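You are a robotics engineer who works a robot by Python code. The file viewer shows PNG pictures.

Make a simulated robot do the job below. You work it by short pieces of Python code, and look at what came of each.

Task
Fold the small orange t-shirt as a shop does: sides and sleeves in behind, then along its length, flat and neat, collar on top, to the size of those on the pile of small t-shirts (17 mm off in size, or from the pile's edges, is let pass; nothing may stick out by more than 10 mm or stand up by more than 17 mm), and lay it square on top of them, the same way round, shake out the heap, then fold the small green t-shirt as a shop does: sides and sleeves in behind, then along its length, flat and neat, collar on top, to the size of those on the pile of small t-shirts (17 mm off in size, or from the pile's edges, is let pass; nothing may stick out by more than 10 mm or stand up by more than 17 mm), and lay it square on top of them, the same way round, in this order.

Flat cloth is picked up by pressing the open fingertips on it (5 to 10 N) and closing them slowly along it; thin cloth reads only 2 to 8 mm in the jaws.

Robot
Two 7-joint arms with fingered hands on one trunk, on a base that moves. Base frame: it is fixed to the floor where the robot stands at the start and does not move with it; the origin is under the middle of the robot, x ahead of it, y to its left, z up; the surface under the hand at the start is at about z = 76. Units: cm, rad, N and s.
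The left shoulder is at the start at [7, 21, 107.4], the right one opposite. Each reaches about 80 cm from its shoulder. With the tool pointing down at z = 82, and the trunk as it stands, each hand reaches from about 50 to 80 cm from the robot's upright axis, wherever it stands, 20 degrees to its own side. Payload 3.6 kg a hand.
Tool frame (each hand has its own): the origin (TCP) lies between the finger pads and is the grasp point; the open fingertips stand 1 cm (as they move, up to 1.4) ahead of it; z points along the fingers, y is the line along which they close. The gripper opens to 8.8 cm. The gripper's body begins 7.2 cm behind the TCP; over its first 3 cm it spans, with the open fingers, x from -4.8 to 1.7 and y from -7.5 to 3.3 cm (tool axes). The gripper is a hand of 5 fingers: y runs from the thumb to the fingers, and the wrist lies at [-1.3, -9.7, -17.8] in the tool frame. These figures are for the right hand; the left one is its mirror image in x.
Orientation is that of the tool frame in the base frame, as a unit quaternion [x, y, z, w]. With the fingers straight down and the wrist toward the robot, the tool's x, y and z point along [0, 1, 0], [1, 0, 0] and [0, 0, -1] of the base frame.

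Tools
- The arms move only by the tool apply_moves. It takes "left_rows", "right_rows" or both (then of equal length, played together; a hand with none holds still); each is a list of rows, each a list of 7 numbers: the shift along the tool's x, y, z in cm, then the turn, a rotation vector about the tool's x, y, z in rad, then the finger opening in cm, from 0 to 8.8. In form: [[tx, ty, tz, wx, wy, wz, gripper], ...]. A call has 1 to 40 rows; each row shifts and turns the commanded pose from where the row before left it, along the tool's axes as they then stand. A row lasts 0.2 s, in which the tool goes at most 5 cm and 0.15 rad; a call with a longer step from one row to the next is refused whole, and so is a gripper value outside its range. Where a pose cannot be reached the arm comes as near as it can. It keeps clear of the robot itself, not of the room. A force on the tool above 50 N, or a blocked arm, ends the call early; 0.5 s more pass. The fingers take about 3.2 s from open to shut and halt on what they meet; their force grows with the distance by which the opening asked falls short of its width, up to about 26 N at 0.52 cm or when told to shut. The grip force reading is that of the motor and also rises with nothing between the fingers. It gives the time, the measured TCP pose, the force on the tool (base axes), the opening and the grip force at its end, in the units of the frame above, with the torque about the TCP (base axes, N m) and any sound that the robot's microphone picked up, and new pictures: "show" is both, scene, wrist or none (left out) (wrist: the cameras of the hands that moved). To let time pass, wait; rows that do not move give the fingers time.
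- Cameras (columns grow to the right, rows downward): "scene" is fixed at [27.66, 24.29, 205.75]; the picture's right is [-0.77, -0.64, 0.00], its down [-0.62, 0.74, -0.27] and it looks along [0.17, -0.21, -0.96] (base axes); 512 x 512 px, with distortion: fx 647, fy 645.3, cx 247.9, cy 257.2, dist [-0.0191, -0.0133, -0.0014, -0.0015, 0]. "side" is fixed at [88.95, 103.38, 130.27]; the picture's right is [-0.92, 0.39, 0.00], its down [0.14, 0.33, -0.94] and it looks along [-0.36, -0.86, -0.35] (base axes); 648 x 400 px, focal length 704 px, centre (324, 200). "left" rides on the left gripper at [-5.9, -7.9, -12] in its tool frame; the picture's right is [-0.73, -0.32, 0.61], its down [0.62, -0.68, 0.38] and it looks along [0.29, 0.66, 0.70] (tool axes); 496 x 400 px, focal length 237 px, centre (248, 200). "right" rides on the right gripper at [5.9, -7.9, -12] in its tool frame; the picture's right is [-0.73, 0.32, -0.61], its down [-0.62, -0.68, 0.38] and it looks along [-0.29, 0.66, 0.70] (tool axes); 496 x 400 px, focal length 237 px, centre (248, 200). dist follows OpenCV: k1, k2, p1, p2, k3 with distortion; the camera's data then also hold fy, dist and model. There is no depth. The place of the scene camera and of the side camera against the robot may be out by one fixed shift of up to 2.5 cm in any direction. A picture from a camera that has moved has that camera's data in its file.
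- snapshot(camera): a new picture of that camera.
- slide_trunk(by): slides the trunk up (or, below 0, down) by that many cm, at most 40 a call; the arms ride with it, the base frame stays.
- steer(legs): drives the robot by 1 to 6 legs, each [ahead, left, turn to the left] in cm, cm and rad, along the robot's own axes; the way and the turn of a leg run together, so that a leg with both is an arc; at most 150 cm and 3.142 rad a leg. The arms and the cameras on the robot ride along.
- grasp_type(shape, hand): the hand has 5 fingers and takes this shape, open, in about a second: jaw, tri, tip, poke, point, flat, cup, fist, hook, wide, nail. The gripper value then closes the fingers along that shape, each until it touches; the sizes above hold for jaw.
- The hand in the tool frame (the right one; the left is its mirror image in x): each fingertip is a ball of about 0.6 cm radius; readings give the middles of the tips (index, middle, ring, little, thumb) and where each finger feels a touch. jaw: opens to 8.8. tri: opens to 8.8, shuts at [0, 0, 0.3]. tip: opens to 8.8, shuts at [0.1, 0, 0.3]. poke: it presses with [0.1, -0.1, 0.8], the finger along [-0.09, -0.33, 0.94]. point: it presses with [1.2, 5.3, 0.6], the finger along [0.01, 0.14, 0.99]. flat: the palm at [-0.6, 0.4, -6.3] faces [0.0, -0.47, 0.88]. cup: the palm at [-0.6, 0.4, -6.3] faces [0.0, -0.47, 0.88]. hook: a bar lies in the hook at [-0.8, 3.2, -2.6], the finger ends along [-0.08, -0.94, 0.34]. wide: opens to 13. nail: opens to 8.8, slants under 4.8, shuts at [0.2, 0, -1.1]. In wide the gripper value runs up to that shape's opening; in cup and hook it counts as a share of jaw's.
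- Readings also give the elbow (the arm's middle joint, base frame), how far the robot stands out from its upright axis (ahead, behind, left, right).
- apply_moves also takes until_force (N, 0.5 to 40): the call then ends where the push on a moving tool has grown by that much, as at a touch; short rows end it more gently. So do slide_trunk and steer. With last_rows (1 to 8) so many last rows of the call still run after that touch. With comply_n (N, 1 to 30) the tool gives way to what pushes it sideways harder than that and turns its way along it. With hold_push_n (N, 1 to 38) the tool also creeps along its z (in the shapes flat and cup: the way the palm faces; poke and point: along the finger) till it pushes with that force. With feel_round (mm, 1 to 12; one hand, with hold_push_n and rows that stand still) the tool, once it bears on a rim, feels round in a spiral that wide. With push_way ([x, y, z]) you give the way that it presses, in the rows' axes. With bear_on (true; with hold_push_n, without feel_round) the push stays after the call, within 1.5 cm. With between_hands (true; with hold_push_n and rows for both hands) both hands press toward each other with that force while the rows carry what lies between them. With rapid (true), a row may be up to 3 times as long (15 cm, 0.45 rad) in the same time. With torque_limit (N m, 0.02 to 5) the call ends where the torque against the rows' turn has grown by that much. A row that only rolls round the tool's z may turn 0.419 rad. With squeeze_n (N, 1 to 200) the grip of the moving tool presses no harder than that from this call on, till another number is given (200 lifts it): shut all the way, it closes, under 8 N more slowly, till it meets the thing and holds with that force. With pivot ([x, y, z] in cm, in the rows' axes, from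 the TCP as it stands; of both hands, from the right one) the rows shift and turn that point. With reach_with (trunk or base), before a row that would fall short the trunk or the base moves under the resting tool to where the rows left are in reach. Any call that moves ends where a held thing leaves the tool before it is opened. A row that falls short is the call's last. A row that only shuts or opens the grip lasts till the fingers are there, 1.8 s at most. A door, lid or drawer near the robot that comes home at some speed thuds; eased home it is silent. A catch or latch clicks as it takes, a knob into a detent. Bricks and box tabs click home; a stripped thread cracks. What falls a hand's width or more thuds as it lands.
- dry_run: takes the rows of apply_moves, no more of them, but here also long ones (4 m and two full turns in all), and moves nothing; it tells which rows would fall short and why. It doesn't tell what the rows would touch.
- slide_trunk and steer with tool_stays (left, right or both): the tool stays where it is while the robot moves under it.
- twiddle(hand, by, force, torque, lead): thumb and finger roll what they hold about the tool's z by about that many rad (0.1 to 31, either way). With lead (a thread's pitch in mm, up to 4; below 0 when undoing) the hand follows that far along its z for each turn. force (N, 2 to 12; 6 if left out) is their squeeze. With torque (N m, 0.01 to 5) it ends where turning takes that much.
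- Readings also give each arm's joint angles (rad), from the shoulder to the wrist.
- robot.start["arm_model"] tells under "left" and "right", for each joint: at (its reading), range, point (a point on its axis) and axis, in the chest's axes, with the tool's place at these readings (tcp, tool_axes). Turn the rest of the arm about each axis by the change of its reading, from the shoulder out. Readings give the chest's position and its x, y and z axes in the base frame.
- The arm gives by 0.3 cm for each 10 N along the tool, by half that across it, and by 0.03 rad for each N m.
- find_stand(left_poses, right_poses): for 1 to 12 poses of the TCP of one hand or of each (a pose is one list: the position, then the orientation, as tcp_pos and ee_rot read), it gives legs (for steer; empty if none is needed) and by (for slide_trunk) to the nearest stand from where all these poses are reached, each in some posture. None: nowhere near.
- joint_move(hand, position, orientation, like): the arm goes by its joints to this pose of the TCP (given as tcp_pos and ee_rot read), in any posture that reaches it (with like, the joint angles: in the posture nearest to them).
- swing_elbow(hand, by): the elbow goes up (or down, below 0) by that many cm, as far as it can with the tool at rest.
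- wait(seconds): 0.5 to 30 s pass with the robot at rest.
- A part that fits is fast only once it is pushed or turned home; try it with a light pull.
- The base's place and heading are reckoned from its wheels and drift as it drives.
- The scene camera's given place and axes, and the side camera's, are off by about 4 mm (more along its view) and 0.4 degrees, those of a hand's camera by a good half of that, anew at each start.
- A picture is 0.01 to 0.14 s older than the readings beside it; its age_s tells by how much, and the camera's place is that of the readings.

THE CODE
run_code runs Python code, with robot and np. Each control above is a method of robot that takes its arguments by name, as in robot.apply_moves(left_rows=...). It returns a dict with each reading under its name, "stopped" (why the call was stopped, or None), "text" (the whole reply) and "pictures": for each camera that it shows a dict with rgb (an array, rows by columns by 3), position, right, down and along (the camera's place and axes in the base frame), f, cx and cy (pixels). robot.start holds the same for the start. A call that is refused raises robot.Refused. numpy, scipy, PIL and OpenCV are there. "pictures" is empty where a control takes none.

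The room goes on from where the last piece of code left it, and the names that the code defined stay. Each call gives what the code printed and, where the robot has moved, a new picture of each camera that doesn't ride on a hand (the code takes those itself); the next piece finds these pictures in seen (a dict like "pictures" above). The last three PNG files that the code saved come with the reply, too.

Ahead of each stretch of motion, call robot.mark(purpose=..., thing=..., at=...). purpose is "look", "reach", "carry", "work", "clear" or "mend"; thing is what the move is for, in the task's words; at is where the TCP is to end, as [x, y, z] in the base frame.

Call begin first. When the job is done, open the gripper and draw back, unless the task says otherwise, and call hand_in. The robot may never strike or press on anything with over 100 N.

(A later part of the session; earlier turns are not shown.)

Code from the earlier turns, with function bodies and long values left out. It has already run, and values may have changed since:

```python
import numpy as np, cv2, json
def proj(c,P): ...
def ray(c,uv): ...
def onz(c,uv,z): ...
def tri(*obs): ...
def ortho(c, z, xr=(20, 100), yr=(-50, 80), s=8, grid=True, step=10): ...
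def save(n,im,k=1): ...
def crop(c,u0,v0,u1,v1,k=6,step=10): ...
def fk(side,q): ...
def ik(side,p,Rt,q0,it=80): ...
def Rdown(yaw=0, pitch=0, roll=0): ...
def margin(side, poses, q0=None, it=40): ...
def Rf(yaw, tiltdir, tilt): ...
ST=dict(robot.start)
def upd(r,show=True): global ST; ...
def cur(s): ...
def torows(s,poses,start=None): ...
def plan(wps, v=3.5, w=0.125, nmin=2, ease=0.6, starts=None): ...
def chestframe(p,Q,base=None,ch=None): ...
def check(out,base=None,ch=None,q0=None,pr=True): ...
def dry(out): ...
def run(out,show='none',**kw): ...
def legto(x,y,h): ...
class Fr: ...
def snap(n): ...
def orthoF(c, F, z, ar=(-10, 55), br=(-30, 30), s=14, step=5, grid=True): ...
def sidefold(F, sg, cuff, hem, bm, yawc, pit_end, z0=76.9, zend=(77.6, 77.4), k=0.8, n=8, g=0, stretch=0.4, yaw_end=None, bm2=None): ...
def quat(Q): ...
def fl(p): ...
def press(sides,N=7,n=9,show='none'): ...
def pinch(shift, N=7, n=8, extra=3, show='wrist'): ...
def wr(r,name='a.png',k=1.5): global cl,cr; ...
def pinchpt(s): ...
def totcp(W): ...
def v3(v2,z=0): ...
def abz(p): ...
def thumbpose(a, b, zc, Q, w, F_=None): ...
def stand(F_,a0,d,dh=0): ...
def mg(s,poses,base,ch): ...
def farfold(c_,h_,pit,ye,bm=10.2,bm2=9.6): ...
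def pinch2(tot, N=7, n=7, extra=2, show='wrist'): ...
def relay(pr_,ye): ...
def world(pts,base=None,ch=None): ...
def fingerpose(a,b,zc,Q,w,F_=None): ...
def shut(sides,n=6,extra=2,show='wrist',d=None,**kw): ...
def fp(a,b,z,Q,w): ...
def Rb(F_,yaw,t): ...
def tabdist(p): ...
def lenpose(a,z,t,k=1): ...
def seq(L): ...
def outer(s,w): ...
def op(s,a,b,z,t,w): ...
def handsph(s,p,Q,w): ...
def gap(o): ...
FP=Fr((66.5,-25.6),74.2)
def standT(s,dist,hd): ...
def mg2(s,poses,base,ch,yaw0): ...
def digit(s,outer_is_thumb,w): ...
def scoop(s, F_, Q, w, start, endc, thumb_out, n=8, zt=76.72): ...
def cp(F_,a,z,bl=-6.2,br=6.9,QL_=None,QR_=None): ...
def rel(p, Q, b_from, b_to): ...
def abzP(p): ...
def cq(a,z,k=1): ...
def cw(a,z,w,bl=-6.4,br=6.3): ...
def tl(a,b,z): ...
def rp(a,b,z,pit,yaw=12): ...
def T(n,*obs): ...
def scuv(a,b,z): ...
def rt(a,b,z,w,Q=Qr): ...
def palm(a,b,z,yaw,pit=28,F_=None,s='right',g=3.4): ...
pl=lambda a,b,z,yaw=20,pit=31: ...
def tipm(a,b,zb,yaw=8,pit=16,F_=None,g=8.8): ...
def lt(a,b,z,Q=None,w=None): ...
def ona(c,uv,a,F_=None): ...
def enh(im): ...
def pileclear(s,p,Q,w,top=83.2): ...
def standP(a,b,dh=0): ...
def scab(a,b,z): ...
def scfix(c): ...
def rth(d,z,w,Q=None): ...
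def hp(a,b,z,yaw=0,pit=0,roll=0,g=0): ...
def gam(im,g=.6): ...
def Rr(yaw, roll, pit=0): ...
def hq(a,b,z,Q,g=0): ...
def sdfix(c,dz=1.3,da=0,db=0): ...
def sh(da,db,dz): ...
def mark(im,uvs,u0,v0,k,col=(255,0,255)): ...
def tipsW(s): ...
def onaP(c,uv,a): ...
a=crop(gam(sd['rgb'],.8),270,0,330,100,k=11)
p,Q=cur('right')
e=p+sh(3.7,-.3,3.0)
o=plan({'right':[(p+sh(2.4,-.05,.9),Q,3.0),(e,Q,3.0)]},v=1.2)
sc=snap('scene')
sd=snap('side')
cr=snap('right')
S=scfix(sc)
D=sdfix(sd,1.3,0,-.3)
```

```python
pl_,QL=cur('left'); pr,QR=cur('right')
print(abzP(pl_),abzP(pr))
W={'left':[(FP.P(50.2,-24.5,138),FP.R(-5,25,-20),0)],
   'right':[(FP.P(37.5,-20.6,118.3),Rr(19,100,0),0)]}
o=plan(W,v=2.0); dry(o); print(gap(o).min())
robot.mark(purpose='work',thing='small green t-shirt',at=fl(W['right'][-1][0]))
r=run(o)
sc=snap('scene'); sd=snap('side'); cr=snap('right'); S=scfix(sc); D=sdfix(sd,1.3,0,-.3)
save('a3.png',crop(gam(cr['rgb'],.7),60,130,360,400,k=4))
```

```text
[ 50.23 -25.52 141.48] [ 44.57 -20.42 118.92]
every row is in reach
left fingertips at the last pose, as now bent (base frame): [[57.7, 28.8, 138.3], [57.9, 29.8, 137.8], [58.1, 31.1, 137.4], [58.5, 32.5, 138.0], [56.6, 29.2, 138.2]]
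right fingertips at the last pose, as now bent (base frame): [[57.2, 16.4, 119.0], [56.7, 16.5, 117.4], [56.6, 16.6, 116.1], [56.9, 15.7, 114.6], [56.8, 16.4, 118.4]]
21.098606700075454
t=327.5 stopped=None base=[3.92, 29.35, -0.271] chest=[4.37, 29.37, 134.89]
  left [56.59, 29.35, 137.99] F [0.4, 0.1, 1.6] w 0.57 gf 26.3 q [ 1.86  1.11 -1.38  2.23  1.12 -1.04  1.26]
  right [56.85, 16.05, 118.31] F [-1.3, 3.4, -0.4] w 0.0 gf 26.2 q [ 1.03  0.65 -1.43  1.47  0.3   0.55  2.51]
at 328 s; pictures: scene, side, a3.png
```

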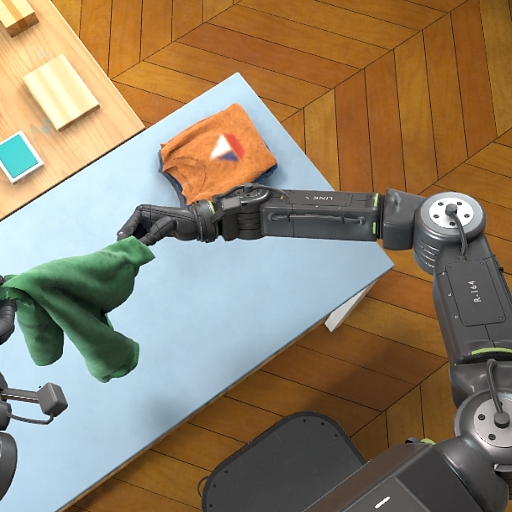

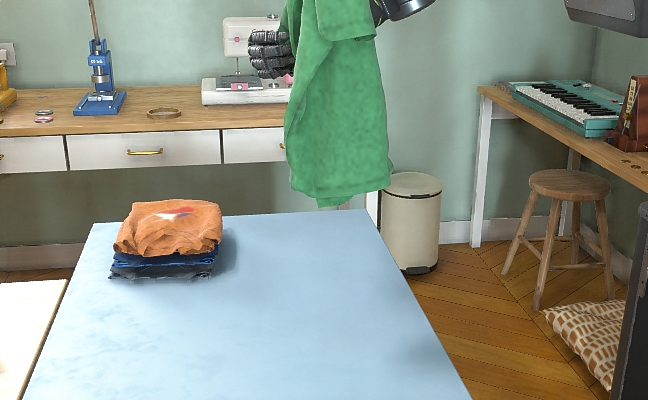

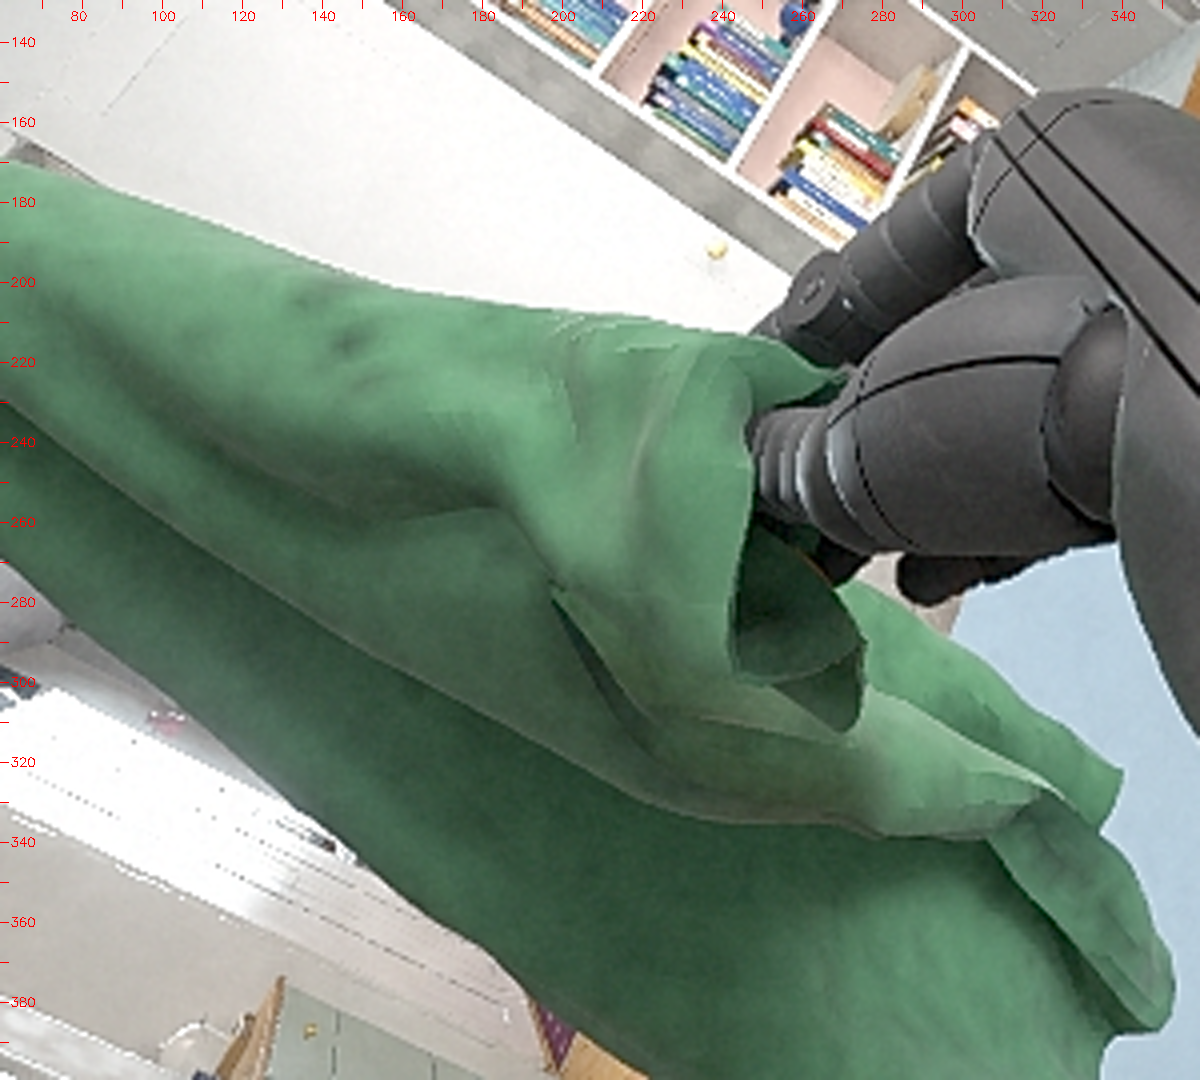

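```python
W={'left':[(FP.P(50.2,-23.8,133.5),FP.R(-5,25,-20),0),(FP.P(50.2,-23,128),FP.R(-5,25,-20),0)],
   'right':[(FP.P(30.8,-21.4,119.3),Rr(16,80,5),0),(FP.P(26.8,-22.3,121),Rr(12,62,10),0)]}
o=plan(W,v=2.2); dry(o); print(gap(o).min(), [round(np.linalg.norm(a[0]-b[0]),1) for a,b in zip(o['left'],o['right'])])
robot.mark(purpose='work',thing='small green t-shirt',at=fl(W['right'][-1][0]))
r=run(o)
sc=snap('scene'); sd=snap('side'); cr=snap('right'); cl=snap('left'); S=scfix(sc); D=sdfix(sd,1.3,0,-.3)
save('a1.png',crop(sc,0,180,260,440,k=4,step=20))
save('a3.png',np.hstack([gam(cr['rgb'],.7),gam(cl['rgb'],.7)]),2)
```

```text
every row is in reach
left fingertips at the last pose, as now bent (base frame): [[59.2, 28.5, 128.3], [59.4, 29.4, 127.8], [59.6, 30.7, 127.4], [60.0, 32.1, 128.0], [58.1, 28.8, 128.2]]
right fingertips at the last pose, as now bent (base frame): [[53.0, 6.8, 121.4], [52.3, 6.1, 119.9], [52.1, 5.3, 118.9], [52.1, 3.7, 118.2], [52.4, 6.4, 120.9]]
21.293974308564906 [np.float64(23.8), np.float64(23.9), np.float64(24.0), np.float64(24.1), np.float64(24.2), np.float64(24.3), np.float64(24.4), np.float64(24.4)]
t=331.5 stopped=None base=[3.92, 29.35, -0.271] chest=[4.33, 29.32, 134.95]
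  left [58.12, 28.99, 128.04] F [1.0, -0.8, 2.3] w 0.57 gf 26.2 q [ 1.63  1.15 -1.49  2.28  0.77 -0.88  1.39]
  right [52.37, 6.2, 120.94] F [-0.5, 2.6, 0.3] w 0.0 gf 26.2 q [ 1.74  1.06 -2.04  2.    0.07 -0.02  2.66]
at 332 s; pictures: scene, side, a1.png, a3.png
```

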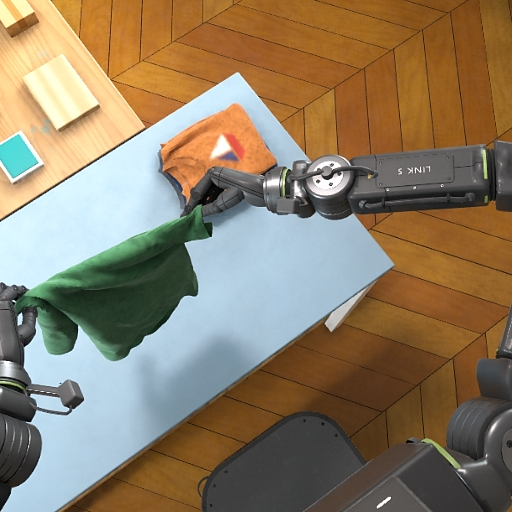

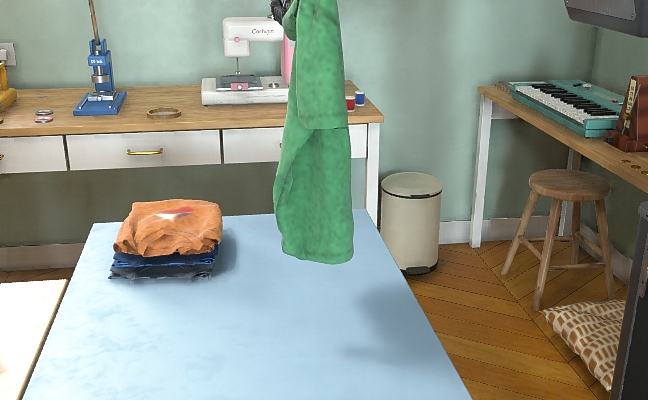

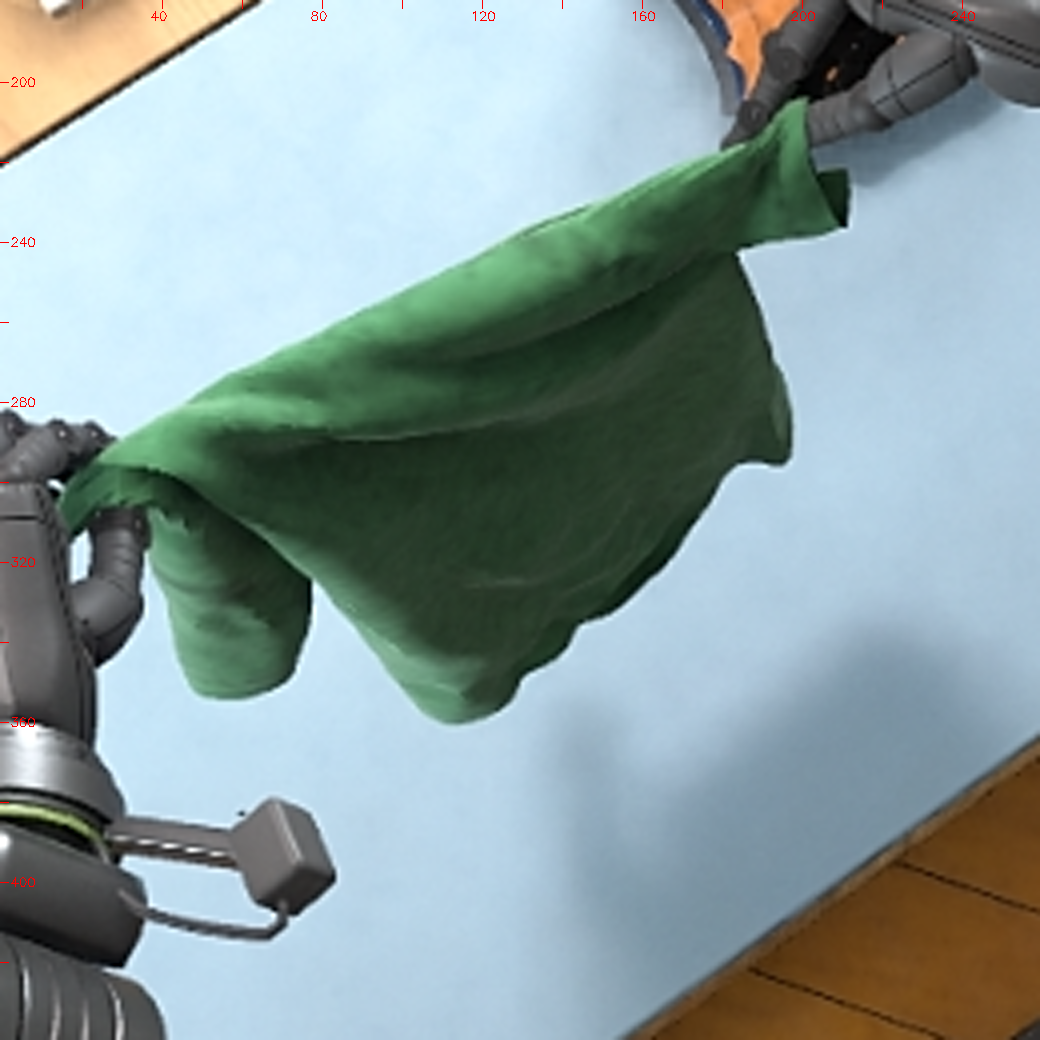

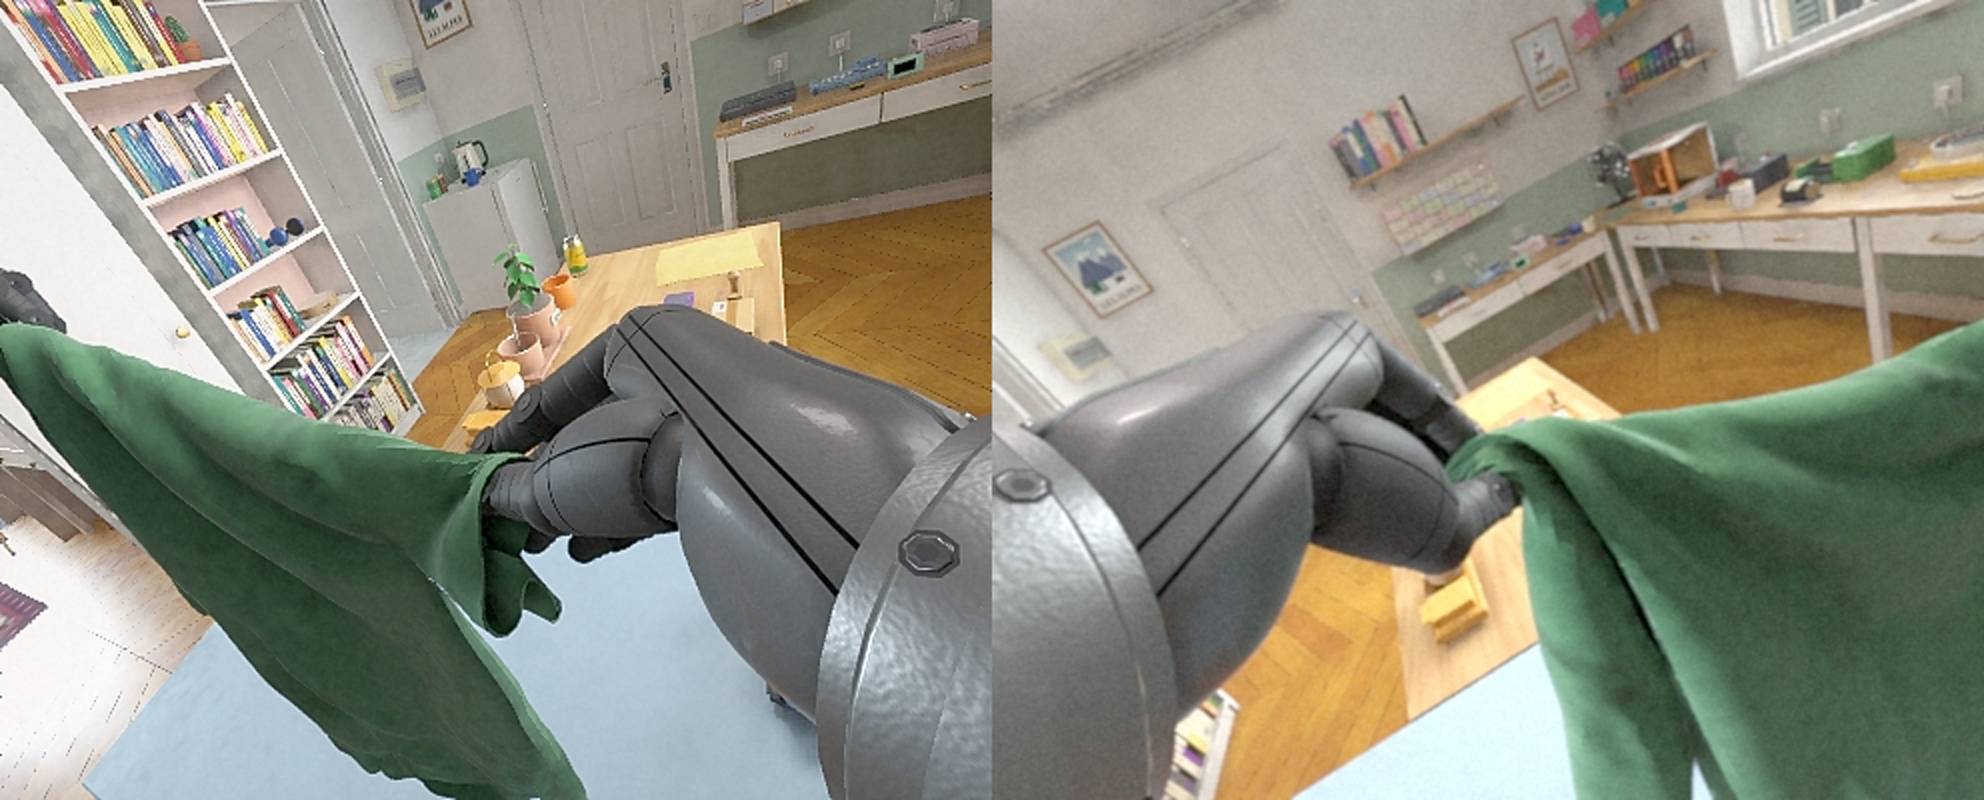

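```python
W={'left':[(FP.P(50.2,-23.5,127),FP.R(-5,25,-20),0)],
   'right':[(FP.P(26.7,-22.5,127),Rr(12,52,12),0)]}
o1=plan(W,v=2.5)
st={s:o1[s][-1] for s in o1}
offs=[(5,8),(5,8),(-1,-1),(-1,-1),(5,8),(5,8),(-1,-1),(-1,-1),(5,8),(5,8),(0,0),(0,0)]
o={s:o1[s]+[(st[s][0]+sh(0,db,dz),st[s][1],0) for db,dz in offs] for s in o1}
dry(o); print(len(o['left']))
for b_ in (-38,-28,-20,-12,-4,4,14):
    aa=np.arange(30,100,.5); uv=proj(S,np.array([FP.P(a_,b_,76.3) for a_ in aa])); ok=(uv[:,0]>2)&(uv[:,1]<510)
    uv2=proj(D,np.array([FP.P(a_,b_,76.3) for a_ in aa])); ok2=(uv2[:,1]<398)&(uv2[:,0]>0)&(uv2[:,0]<648)
    print(b_,aa[ok].max(),aa[ok2].max() if ok2.any() else None)
print(abzP(np.array(sd['position'])),abzP(np.array(sc['position'])))
```

```text
every row is in reach
left fingertips at the last pose, as now bent (base frame): [[58.7, 28.6, 127.2], [58.9, 29.5, 126.8], [59.0, 30.8, 126.3], [59.5, 32.3, 127.0], [57.5, 28.9, 127.2]]
right fingertips at the last pose, as now bent (base frame): [[52.8, 6.8, 127.3], [52.2, 5.9, 126.1], [51.9, 5.0, 125.1], [51.7, 3.3, 124.8], [52.3, 6.4, 126.9]]
17
-38 79.5 57.5
-28 77.5 56.5
-20 73.0 55.5
-12 68.5 54.5
-4 64.5 53.5
4 60.0 52.5
14 54.5 51.0
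[130.22 -13.52 130.27] [ 37.43 -50.96 205.75]
at 332 s; pictures: scene, side
```

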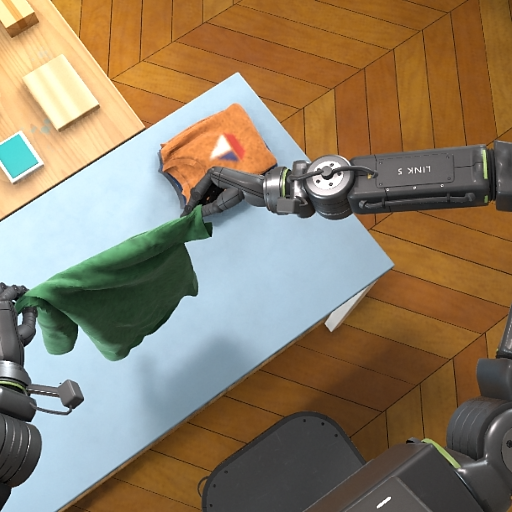

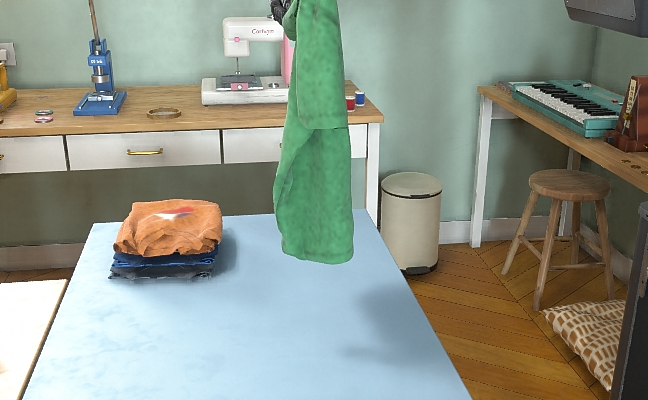

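```python
robot.mark(purpose='work',thing='shake out the heap (small green t-shirt)',at=fl(W['right'][-1][0]))
r=run(o,rapid=True)
r=upd(robot.wait(seconds=1.0))
sc=snap('scene'); sd=snap('side'); cr=snap('right'); cl=snap('left'); S=scfix(sc); D=sdfix(sd,1.3,0,-.3)
save('a1.png',crop(sc,0,180,260,440,k=4,step=20))
save('a3.png',np.hstack([gam(cr['rgb'],.7),gam(cl['rgb'],.7)]),2)
```

```text
t=336.6 stopped=None base=[3.92, 29.36, -0.271] chest=[4.34, 29.34, 134.86]
  left [57.6, 29.1, 127.06] F [0.2, -0.3, 1.4] w 0.55 gf 26.0 q [ 1.61  1.16 -1.5   2.3   0.73 -0.89  1.43]
  right [52.16, 6.22, 127.01] F [-0.5, 1.9, 0.5] w 0.0 gf 26.0 q [ 2.3   0.94 -2.44  2.09  0.41 -0.1   2.5 ]
t=338.0 stopped=None base=[3.92, 29.35, -0.271] chest=[4.33, 29.33, 134.86]
  left [57.53, 29.1, 127.04] F [0.6, -0.2, 1.9] w 0.55 gf 26.2 q [ 1.6   1.16 -1.5   2.31  0.73 -0.89  1.43]
  right [52.15, 6.2, 127.04] F [-0.5, 2.0, 0.3] w 0.0 gf 26.1 q [ 2.3   0.93 -2.44  2.08  0.41 -0.1   2.5 ]
at 340 s; pictures: scene, side, a1.png, a3.png
```

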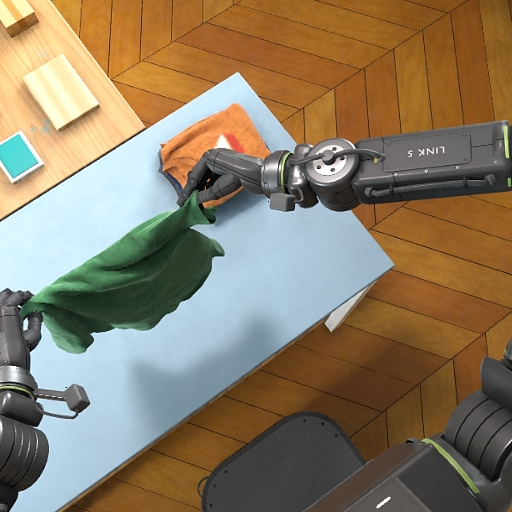

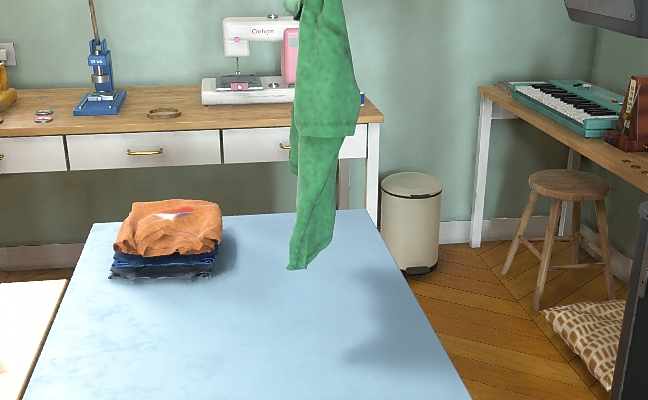

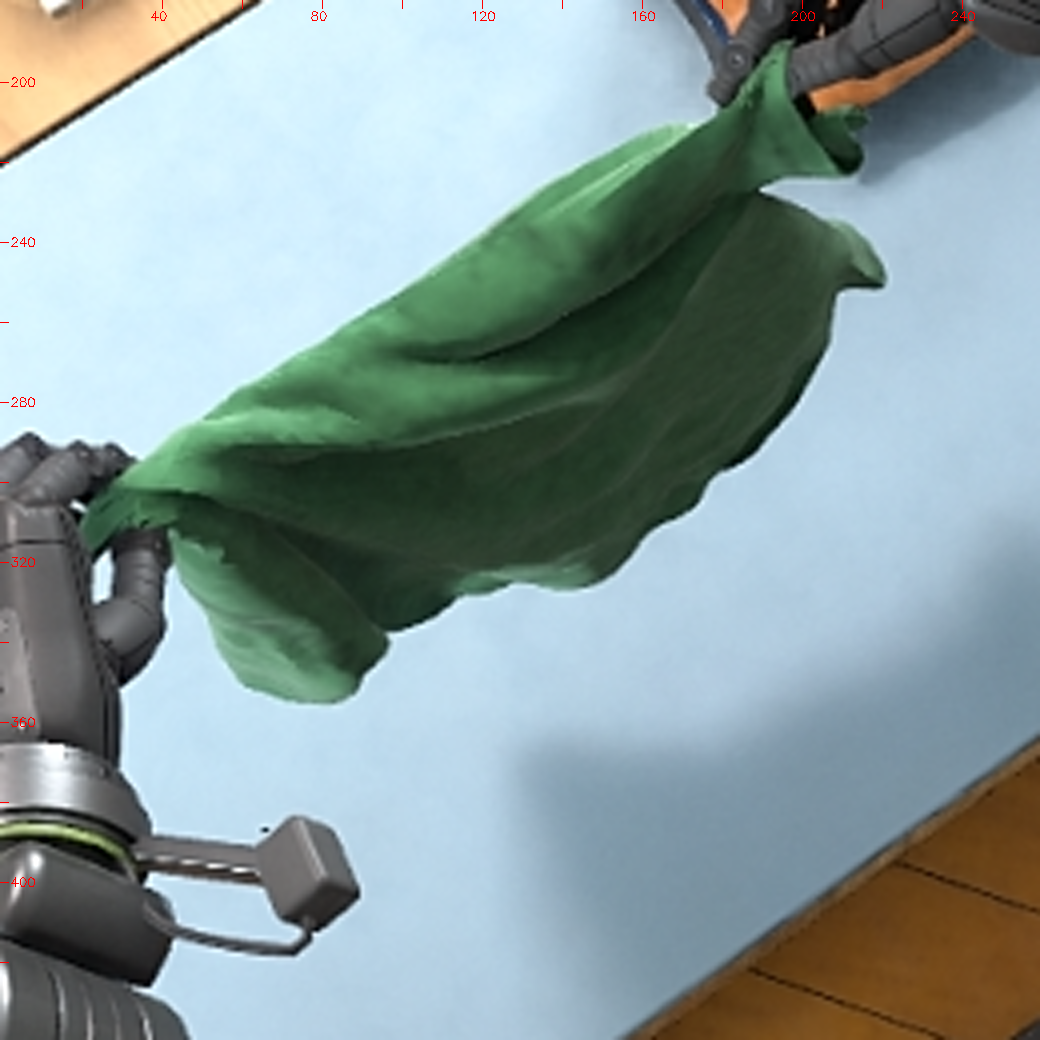

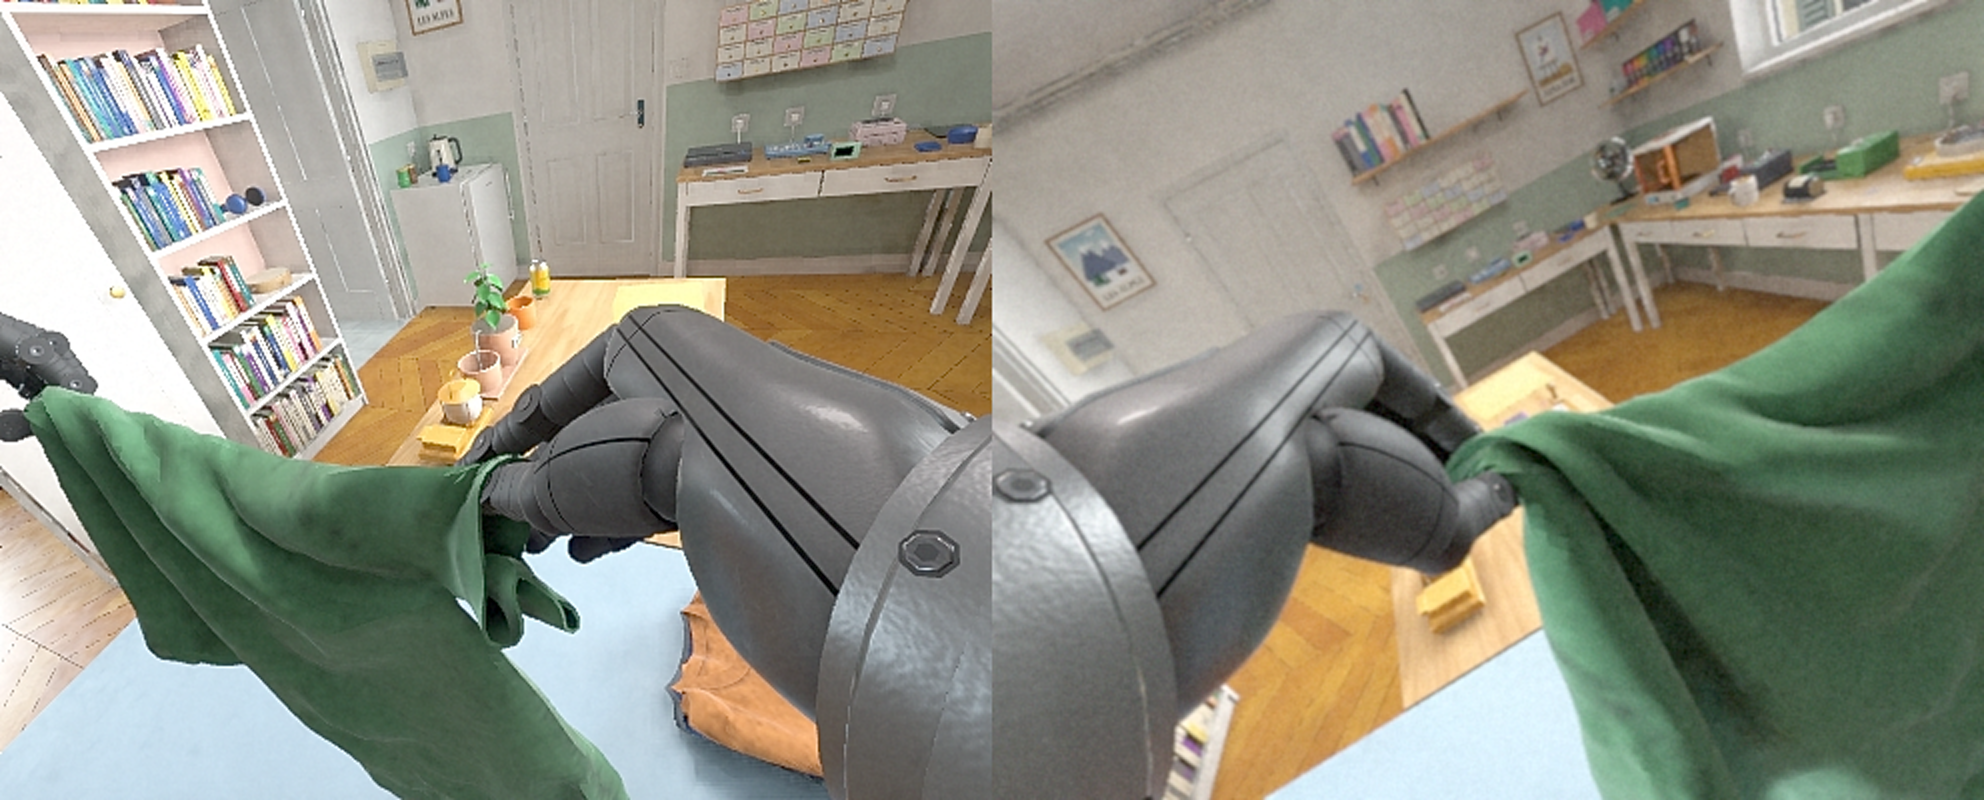

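```python
print([abzP(onaP(D,(297,270),a_)).round(1) for a_ in (42,46,50)])
W={'left':[(FP.P(51.0,-28.0,121.5),FP.R(8,25,-20),0)],
   'right':[(FP.P(29.8,-16.8,120.5),Rr(28,55,12),0)]}
o=plan(W,v=2.0); dry(o); print([round(np.linalg.norm(a[0]-b[0]),1) for a,b in zip(o['left'],o['right'])])
robot.mark(purpose='look',thing='small green t-shirt',at=fl(W['right'][-1][0]))
r=run(o)
sc=snap('scene'); sd=snap('side'); S=scfix(sc); D=sdfix(sd,1.3,0,-.3)
save('a1.png',crop(sd,220,0,420,320,k=3,step=20))
save('a2.png',crop(sd,240,0,390,120,k=7))
```

```text
[array([ 42. , -21. ,  87.6]), array([ 46. , -20.6,  89.6]), array([ 50. , -20.3,  91.6])]
left hand would fall short: row 7 (row 7: joint 4 at its end (1 is at the shoulder); short by 0.3 cm and 0.0 rad; the last pose is in reach with the trunk moved by 5.0 cm; with reach_with the robot looks for a place from which the rows are in reach)
left fingertips at the last pose, as now bent (base frame): [[54.7, 30.8, 121.7], [54.7, 31.8, 121.2], [54.5, 33.1, 120.8], [54.6, 34.6, 121.4], [53.5, 30.9, 121.6]]
right fingertips at the last pose, as now bent (base frame): [[58.9, 8.4, 120.8], [58.6, 7.5, 119.4], [58.5, 6.5, 118.5], [58.9, 4.8, 118.1], [58.6, 7.9, 120.4]]
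[np.float64(23.4), np.float64(23.2), np.float64(23.2), np.float64(23.2), np.float64(23.5), np.float64(23.8), np.float64(24.0)]
t=342.6 stopped=None base=[3.92, 29.35, -0.271] chest=[4.36, 29.34, 134.85]
  left [53.77, 31.06, 121.59] F [0.7, 0.2, 2.5] w 0.55 gf 25.7 q [ 1.46  1.16 -1.57  2.52  0.35 -1.2   1.77]
  right [58.42, 7.72, 120.49] F [-0.7, 1.9, 0.1] w 0.0 gf 26.1 q [ 1.88  0.74 -2.24  1.6   0.35  0.34  2.39]
at 343 s; pictures: scene, side, a1.png, a2.png
```

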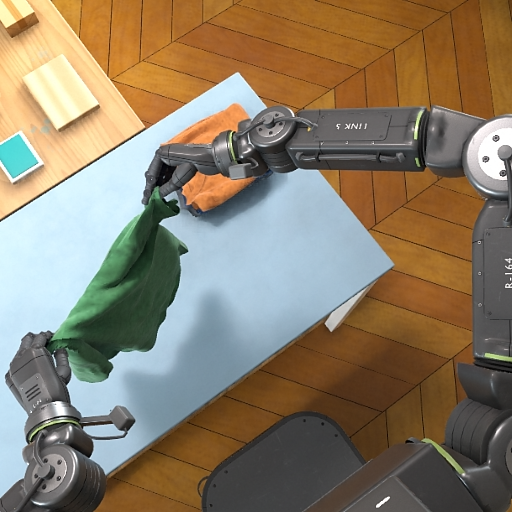

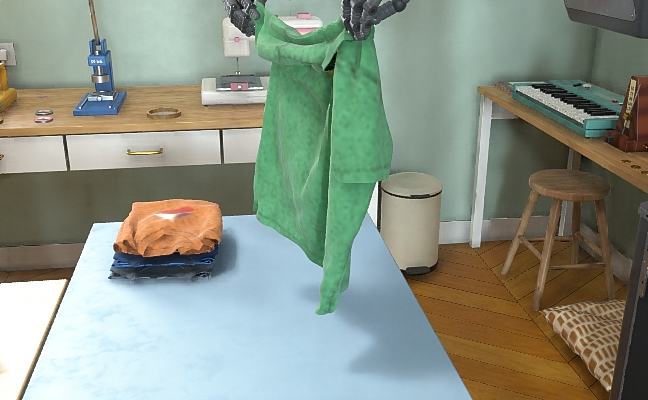

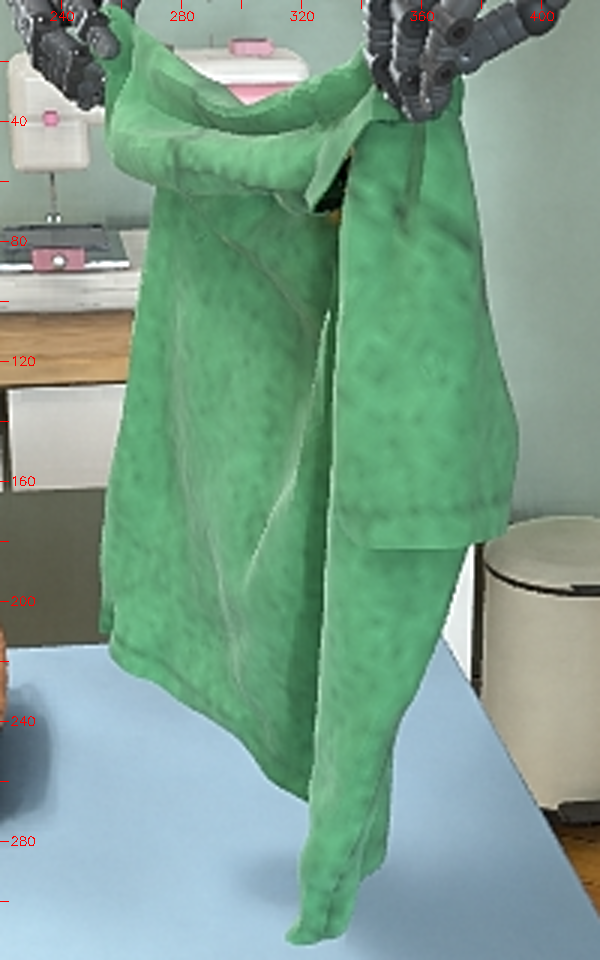

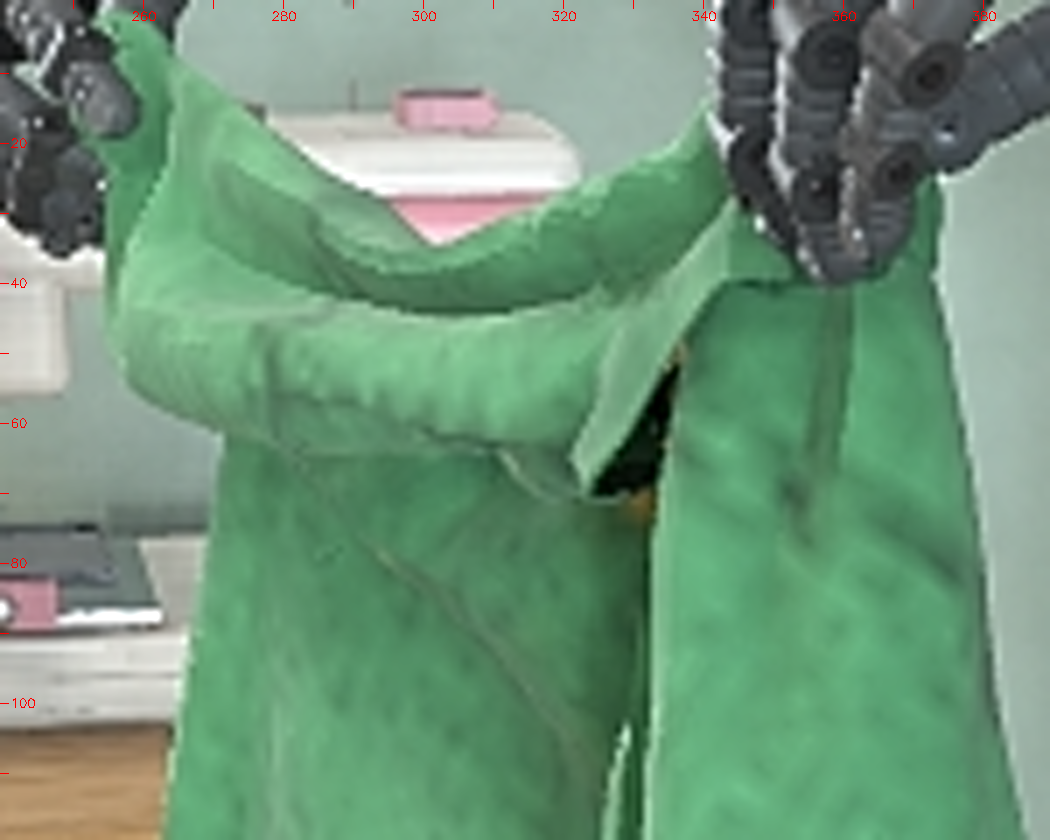

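```python
ims=[snap('side')['rgb'].astype(float) for _ in range(4)]
m=np.mean(ims,0).astype(np.uint8)
save('a1.png',crop(gam(m,.5),305,30,355,100,k=14))
save('a2.png',crop(gam(sc['rgb'],.6),30,180,210,400,k=5,step=20))
print(m[48:78:2,330:339].reshape(15,-1))
```

```text
[[115 166 129 110 161 123 113 167 129 117 172 132 118 172 132 124 176 136 126 169 131  86 120  86  48  84  54]
 [109 160 123 109 161 123 110 163 125 113 168 128 123 175 136 118 158 120  75  97  63 107 124  93  79 109  79]
 [111 163 125 108 161 123 107 159 121 119 169 132  95 134 101 106 130 101  12  30   3  72  97  70  70 108  79]
 [109 162 124 110 163 125 118 167 132  95 134 106  24  47  26   0   6   0  30  50  30  80 114  88  72 116  85]
 [112 165 127 125 177 140  94 135 106   8  32  14   0   1   0  22  32  15  62  85  62  86 126  95  88 138 102]
 [131 180 145  84 126  96   0  25   6   0   0   0   0   9   0   4  22   5  92 127 100  89 137 102  86 142 103]
 [ 80 121  90   0  26   4   0  19   4  24  40  29   0   8   0  43  71  50 113 155 124  96 148 110  98 157 116]
 [  0  29   7   5  25  10   9  25  12  12  27  13   1  18   0  86 112  85  99 137 105  91 139 102  91 146 107]
 [ 15  34  19  15  31  19  15  30  18  11  27  12   4  25   2 105 137 107  91 131  98  80 126  92  79 131  95]
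 [  7  18   9   7  18   9   5  18   8   0  12   0  60  93  68 125 170 137  98 149 112  91 143 106  79 133  95]
 [ 11  18  11   7  14   7   0   6   0  11  35  15 102 143 112 122 176 137 110 168 127  96 156 113  88 149 107]
 [ 32  40  17  71  73  46  79  81  51  45  61  27 129 168 129 113 169 126 109 169 125  96 159 114  88 153 109]
 [ 77  81  43  87  84  43  78  77  35  51  67  27 142 184 142 113 172 128 112 177 131  97 165 118  95 164 118]
 [ 56  73  41  62  74  40  48  64  28  58  89  51 135 187 145 115 178 132 113 180 133 102 174 125 100 174 124]
 [ 45  74  45  47  73  44  34  66  32 109 155 115 126 185 141 115 181 134 107 177 129 101 175 125 102 178 127]]
at 343 s; pictures: a1.png, a2.png
```

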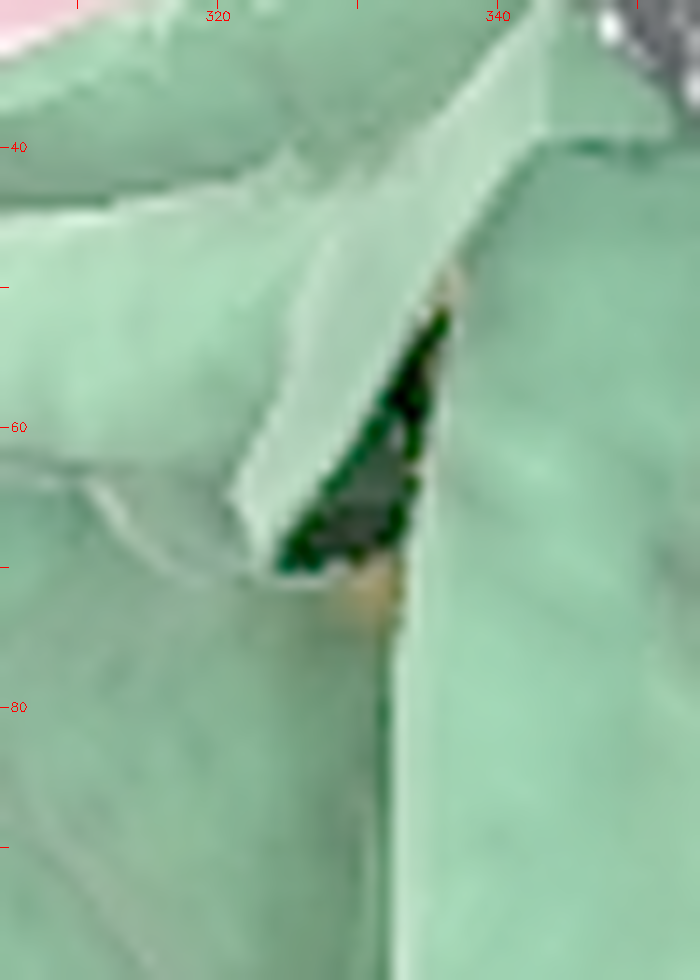

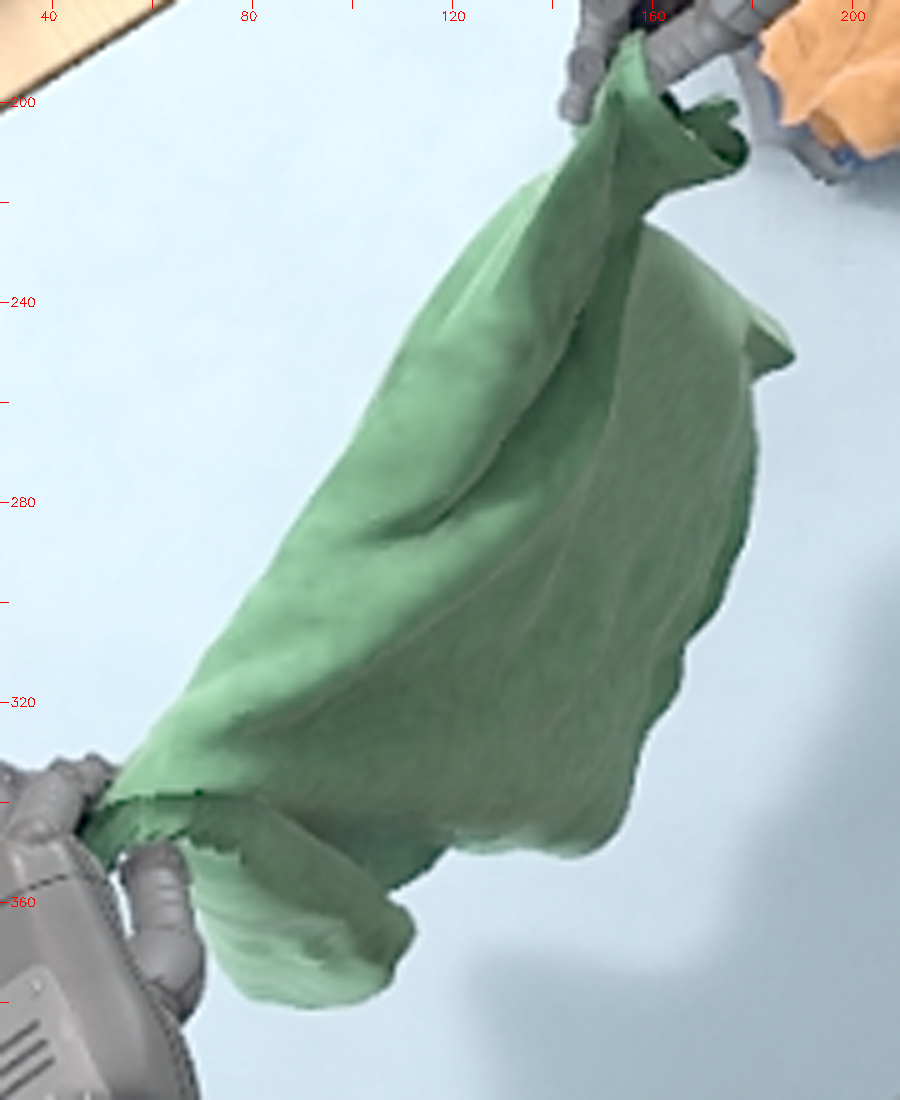

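```python
import itertools
qL0=ST['left_joint angles']; qR0=ST['right_joint angles']
def mgp(s,pose,base,ch,q0,it=60):
    p,Q=chestframe(pose[0],pose[1],base,ch); q,ep,er,m,_=ik(s,p,Q,q0,it)
    return (m if ep<.15 and er<.02 else -ep-er*10),q
Le,Re=(29.5,-9,78),(36.5,-33.5,79)
for (ab,bb,dh) in ((40,-76,-15),(45,-74,-25),(50,-72,-30),(55,-71,-35),(60,-70,-40)):
    B=standP(ab,bb,dh); out=[]
    for yaw,pit,roll in ((-60,25,0),(-60,35,15),(-70,35,25),(-50,35,0)):
        out.append(round(mgp('left',hp(*Le,yaw,pit,roll),B,103,qL0)[0],2))
    o2=[]
    for yaw,pit,roll in ((dh,10,30),(dh-15,10,30),(dh-15,25,45),(dh,0,45),(dh+15,10,30)):
        o2.append(round(mgp('right',hq(*Re,Rr(yaw,roll,pit)),B,103,qR0)[0],2))
    print(ab,bb,dh,out,o2)
```

```text
40 -76 -15 [np.float64(0.44), np.float64(0.98), np.float64(0.99), np.float64(0.97)] [np.float64(0.08), np.float64(-1.61), np.float64(0.29), np.float64(0.27), np.float64(0.27)]
45 -74 -25 [np.float64(0.83), np.float64(0.84), np.float64(0.85), np.float64(0.87)] [np.float64(0.04), np.float64(-2.84), np.float64(0.26), np.float64(0.26), np.float64(0.25)]
50 -72 -30 [np.float64(0.9), np.float64(0.78), np.float64(0.79), np.float64(0.81)] [np.float64(0.04), np.float64(-3.33), np.float64(0.29), np.float64(0.21), np.float64(0.22)]
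55 -71 -35 [np.float64(0.89), np.float64(0.69), np.float64(0.73), np.float64(0.77)] [np.float64(0.07), np.float64(-2.31), np.float64(0.3), np.float64(0.23), np.float64(0.23)]
60 -70 -40 [np.float64(0.89), np.float64(0.61), np.float64(0.65), np.float64(0.69)] [np.float64(0.11), np.float64(-0.74), np.float64(0.31), np.float64(0.27), np.float64(0.27)]
at 343 s; pictures: none, as the robot has not moved
```

```python
u_=np.array([-.95,-.31])
def lay(ab,bb,dh,ch,st=21,d1=13,d3=11,yl=-58,pr_=False):
    Lq=np.array([29.5,-9]); Rq=np.array([36.5,-33.3])
    B2=standP(ab,bb,dh); B1=standP(ab+st*.96,bb+st*.27,dh)
    def P(t,z,k): # t: distance before the end
        return {'left':hp(*(Lq-u_*t),z,yl,25+12*k,-15+25*k),'right':hq(*(Rq-u_*t),z+.5,Rr(dh-8-7*k,50-5*k,22))}
    A=[P(d3+st+d1*(1-f),118-20*f,.5*f) for f in np.linspace(0,1,5)]
    C=[P(d3*(1-f),98-19*f,.5+.5*f) for f in np.linspace(0,1,5)]
    res={}
    for s,q0 in (('left',qL0),('right',qR0)):
        q=ik(s,*chestframe(*A[0][s][:2],B1,ch),q0,80)[0]
        m1,q=margin(s,[chestframe(*x[s][:2],B1,ch) for x in A],q,30); m2,q=margin(s,[chestframe(*x[s][:2],B2,ch) for x in C],q,30)
        res[s]=np.r_[m1,m2].round(2)
    print(ab,bb,dh,ch,res['left'],res['right'],'gap %.1f'%gap(seq(A+C)).min())
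    return A,C,B1,B2
for ab,bb,dh in ((50,-77,-15),(55,-76,-20),(58,-75,-25),(52,-76,-25)):
    for ch in (104,110):
        lay(ab,bb,dh,ch)
```

```text
50 -77 -15 104 [-3.62 -0.88  0.39  0.6   0.8   0.8   0.97  0.93  0.84  0.71] [ 0.24  0.19  0.12  0.05 -1.23 -2.03 -4.85 -7.   -8.91  0.21] gap 7.0
50 -77 -15 110 [-2.03  0.23  0.48  0.67  0.86  0.87  0.95  0.89  0.78  0.62] [ 0.18  0.11  0.04 -1.45 -4.26 -5.18 -7.24  0.02  0.29  0.35] gap 7.0
55 -76 -20 104 [-1.82  0.26  0.5   0.69  0.89  0.89  1.01  0.95  0.85  0.72] [ 0.23  0.18  0.11  0.04 -1.35 -2.15 -4.67 -6.43  0.02  0.21] gap 7.0
55 -76 -20 110 [-0.35  0.38  0.58  0.77  0.97  0.98  1.    0.91  0.78  0.61] [ 0.17  0.1   0.03 -1.94 -4.44 -5.36 -7.07  0.02  0.28  0.35] gap 7.0
58 -75 -25 104 [-0.35  0.37  0.57  0.77  0.96  0.95  1.    1.01  0.91  0.78] [ 0.22  0.17  0.1   0.03 -1.93 -2.71 -5.11 -6.71 -8.14  0.23] gap 6.9
58 -75 -25 110 [0.24 0.45 0.65 0.84 1.02 1.01 1.07 0.97 0.84 0.67] [ 0.16  0.09  0.02 -2.68 -5.06 -5.98 -7.53  0.02  0.3   0.38] gap 6.9
52 -76 -25 104 [-0.94  0.29  0.5   0.71  0.91  0.91  1.01  1.    1.03  0.95] [  0.11   0.17   0.11   0.02  -3.1   -3.87  -6.84  -9.15 -10.43   0.14] gap 6.9
52 -76 -25 110 [0.15 0.38 0.58 0.78 0.98 0.99 1.04 1.06 1.01 0.84] [  0.09   0.1    0.02  -3.26  -6.25  -7.15  -9.38 -10.58   0.19   0.37] gap 6.9
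at 343 s; pictures: none, as the robot has not moved
```

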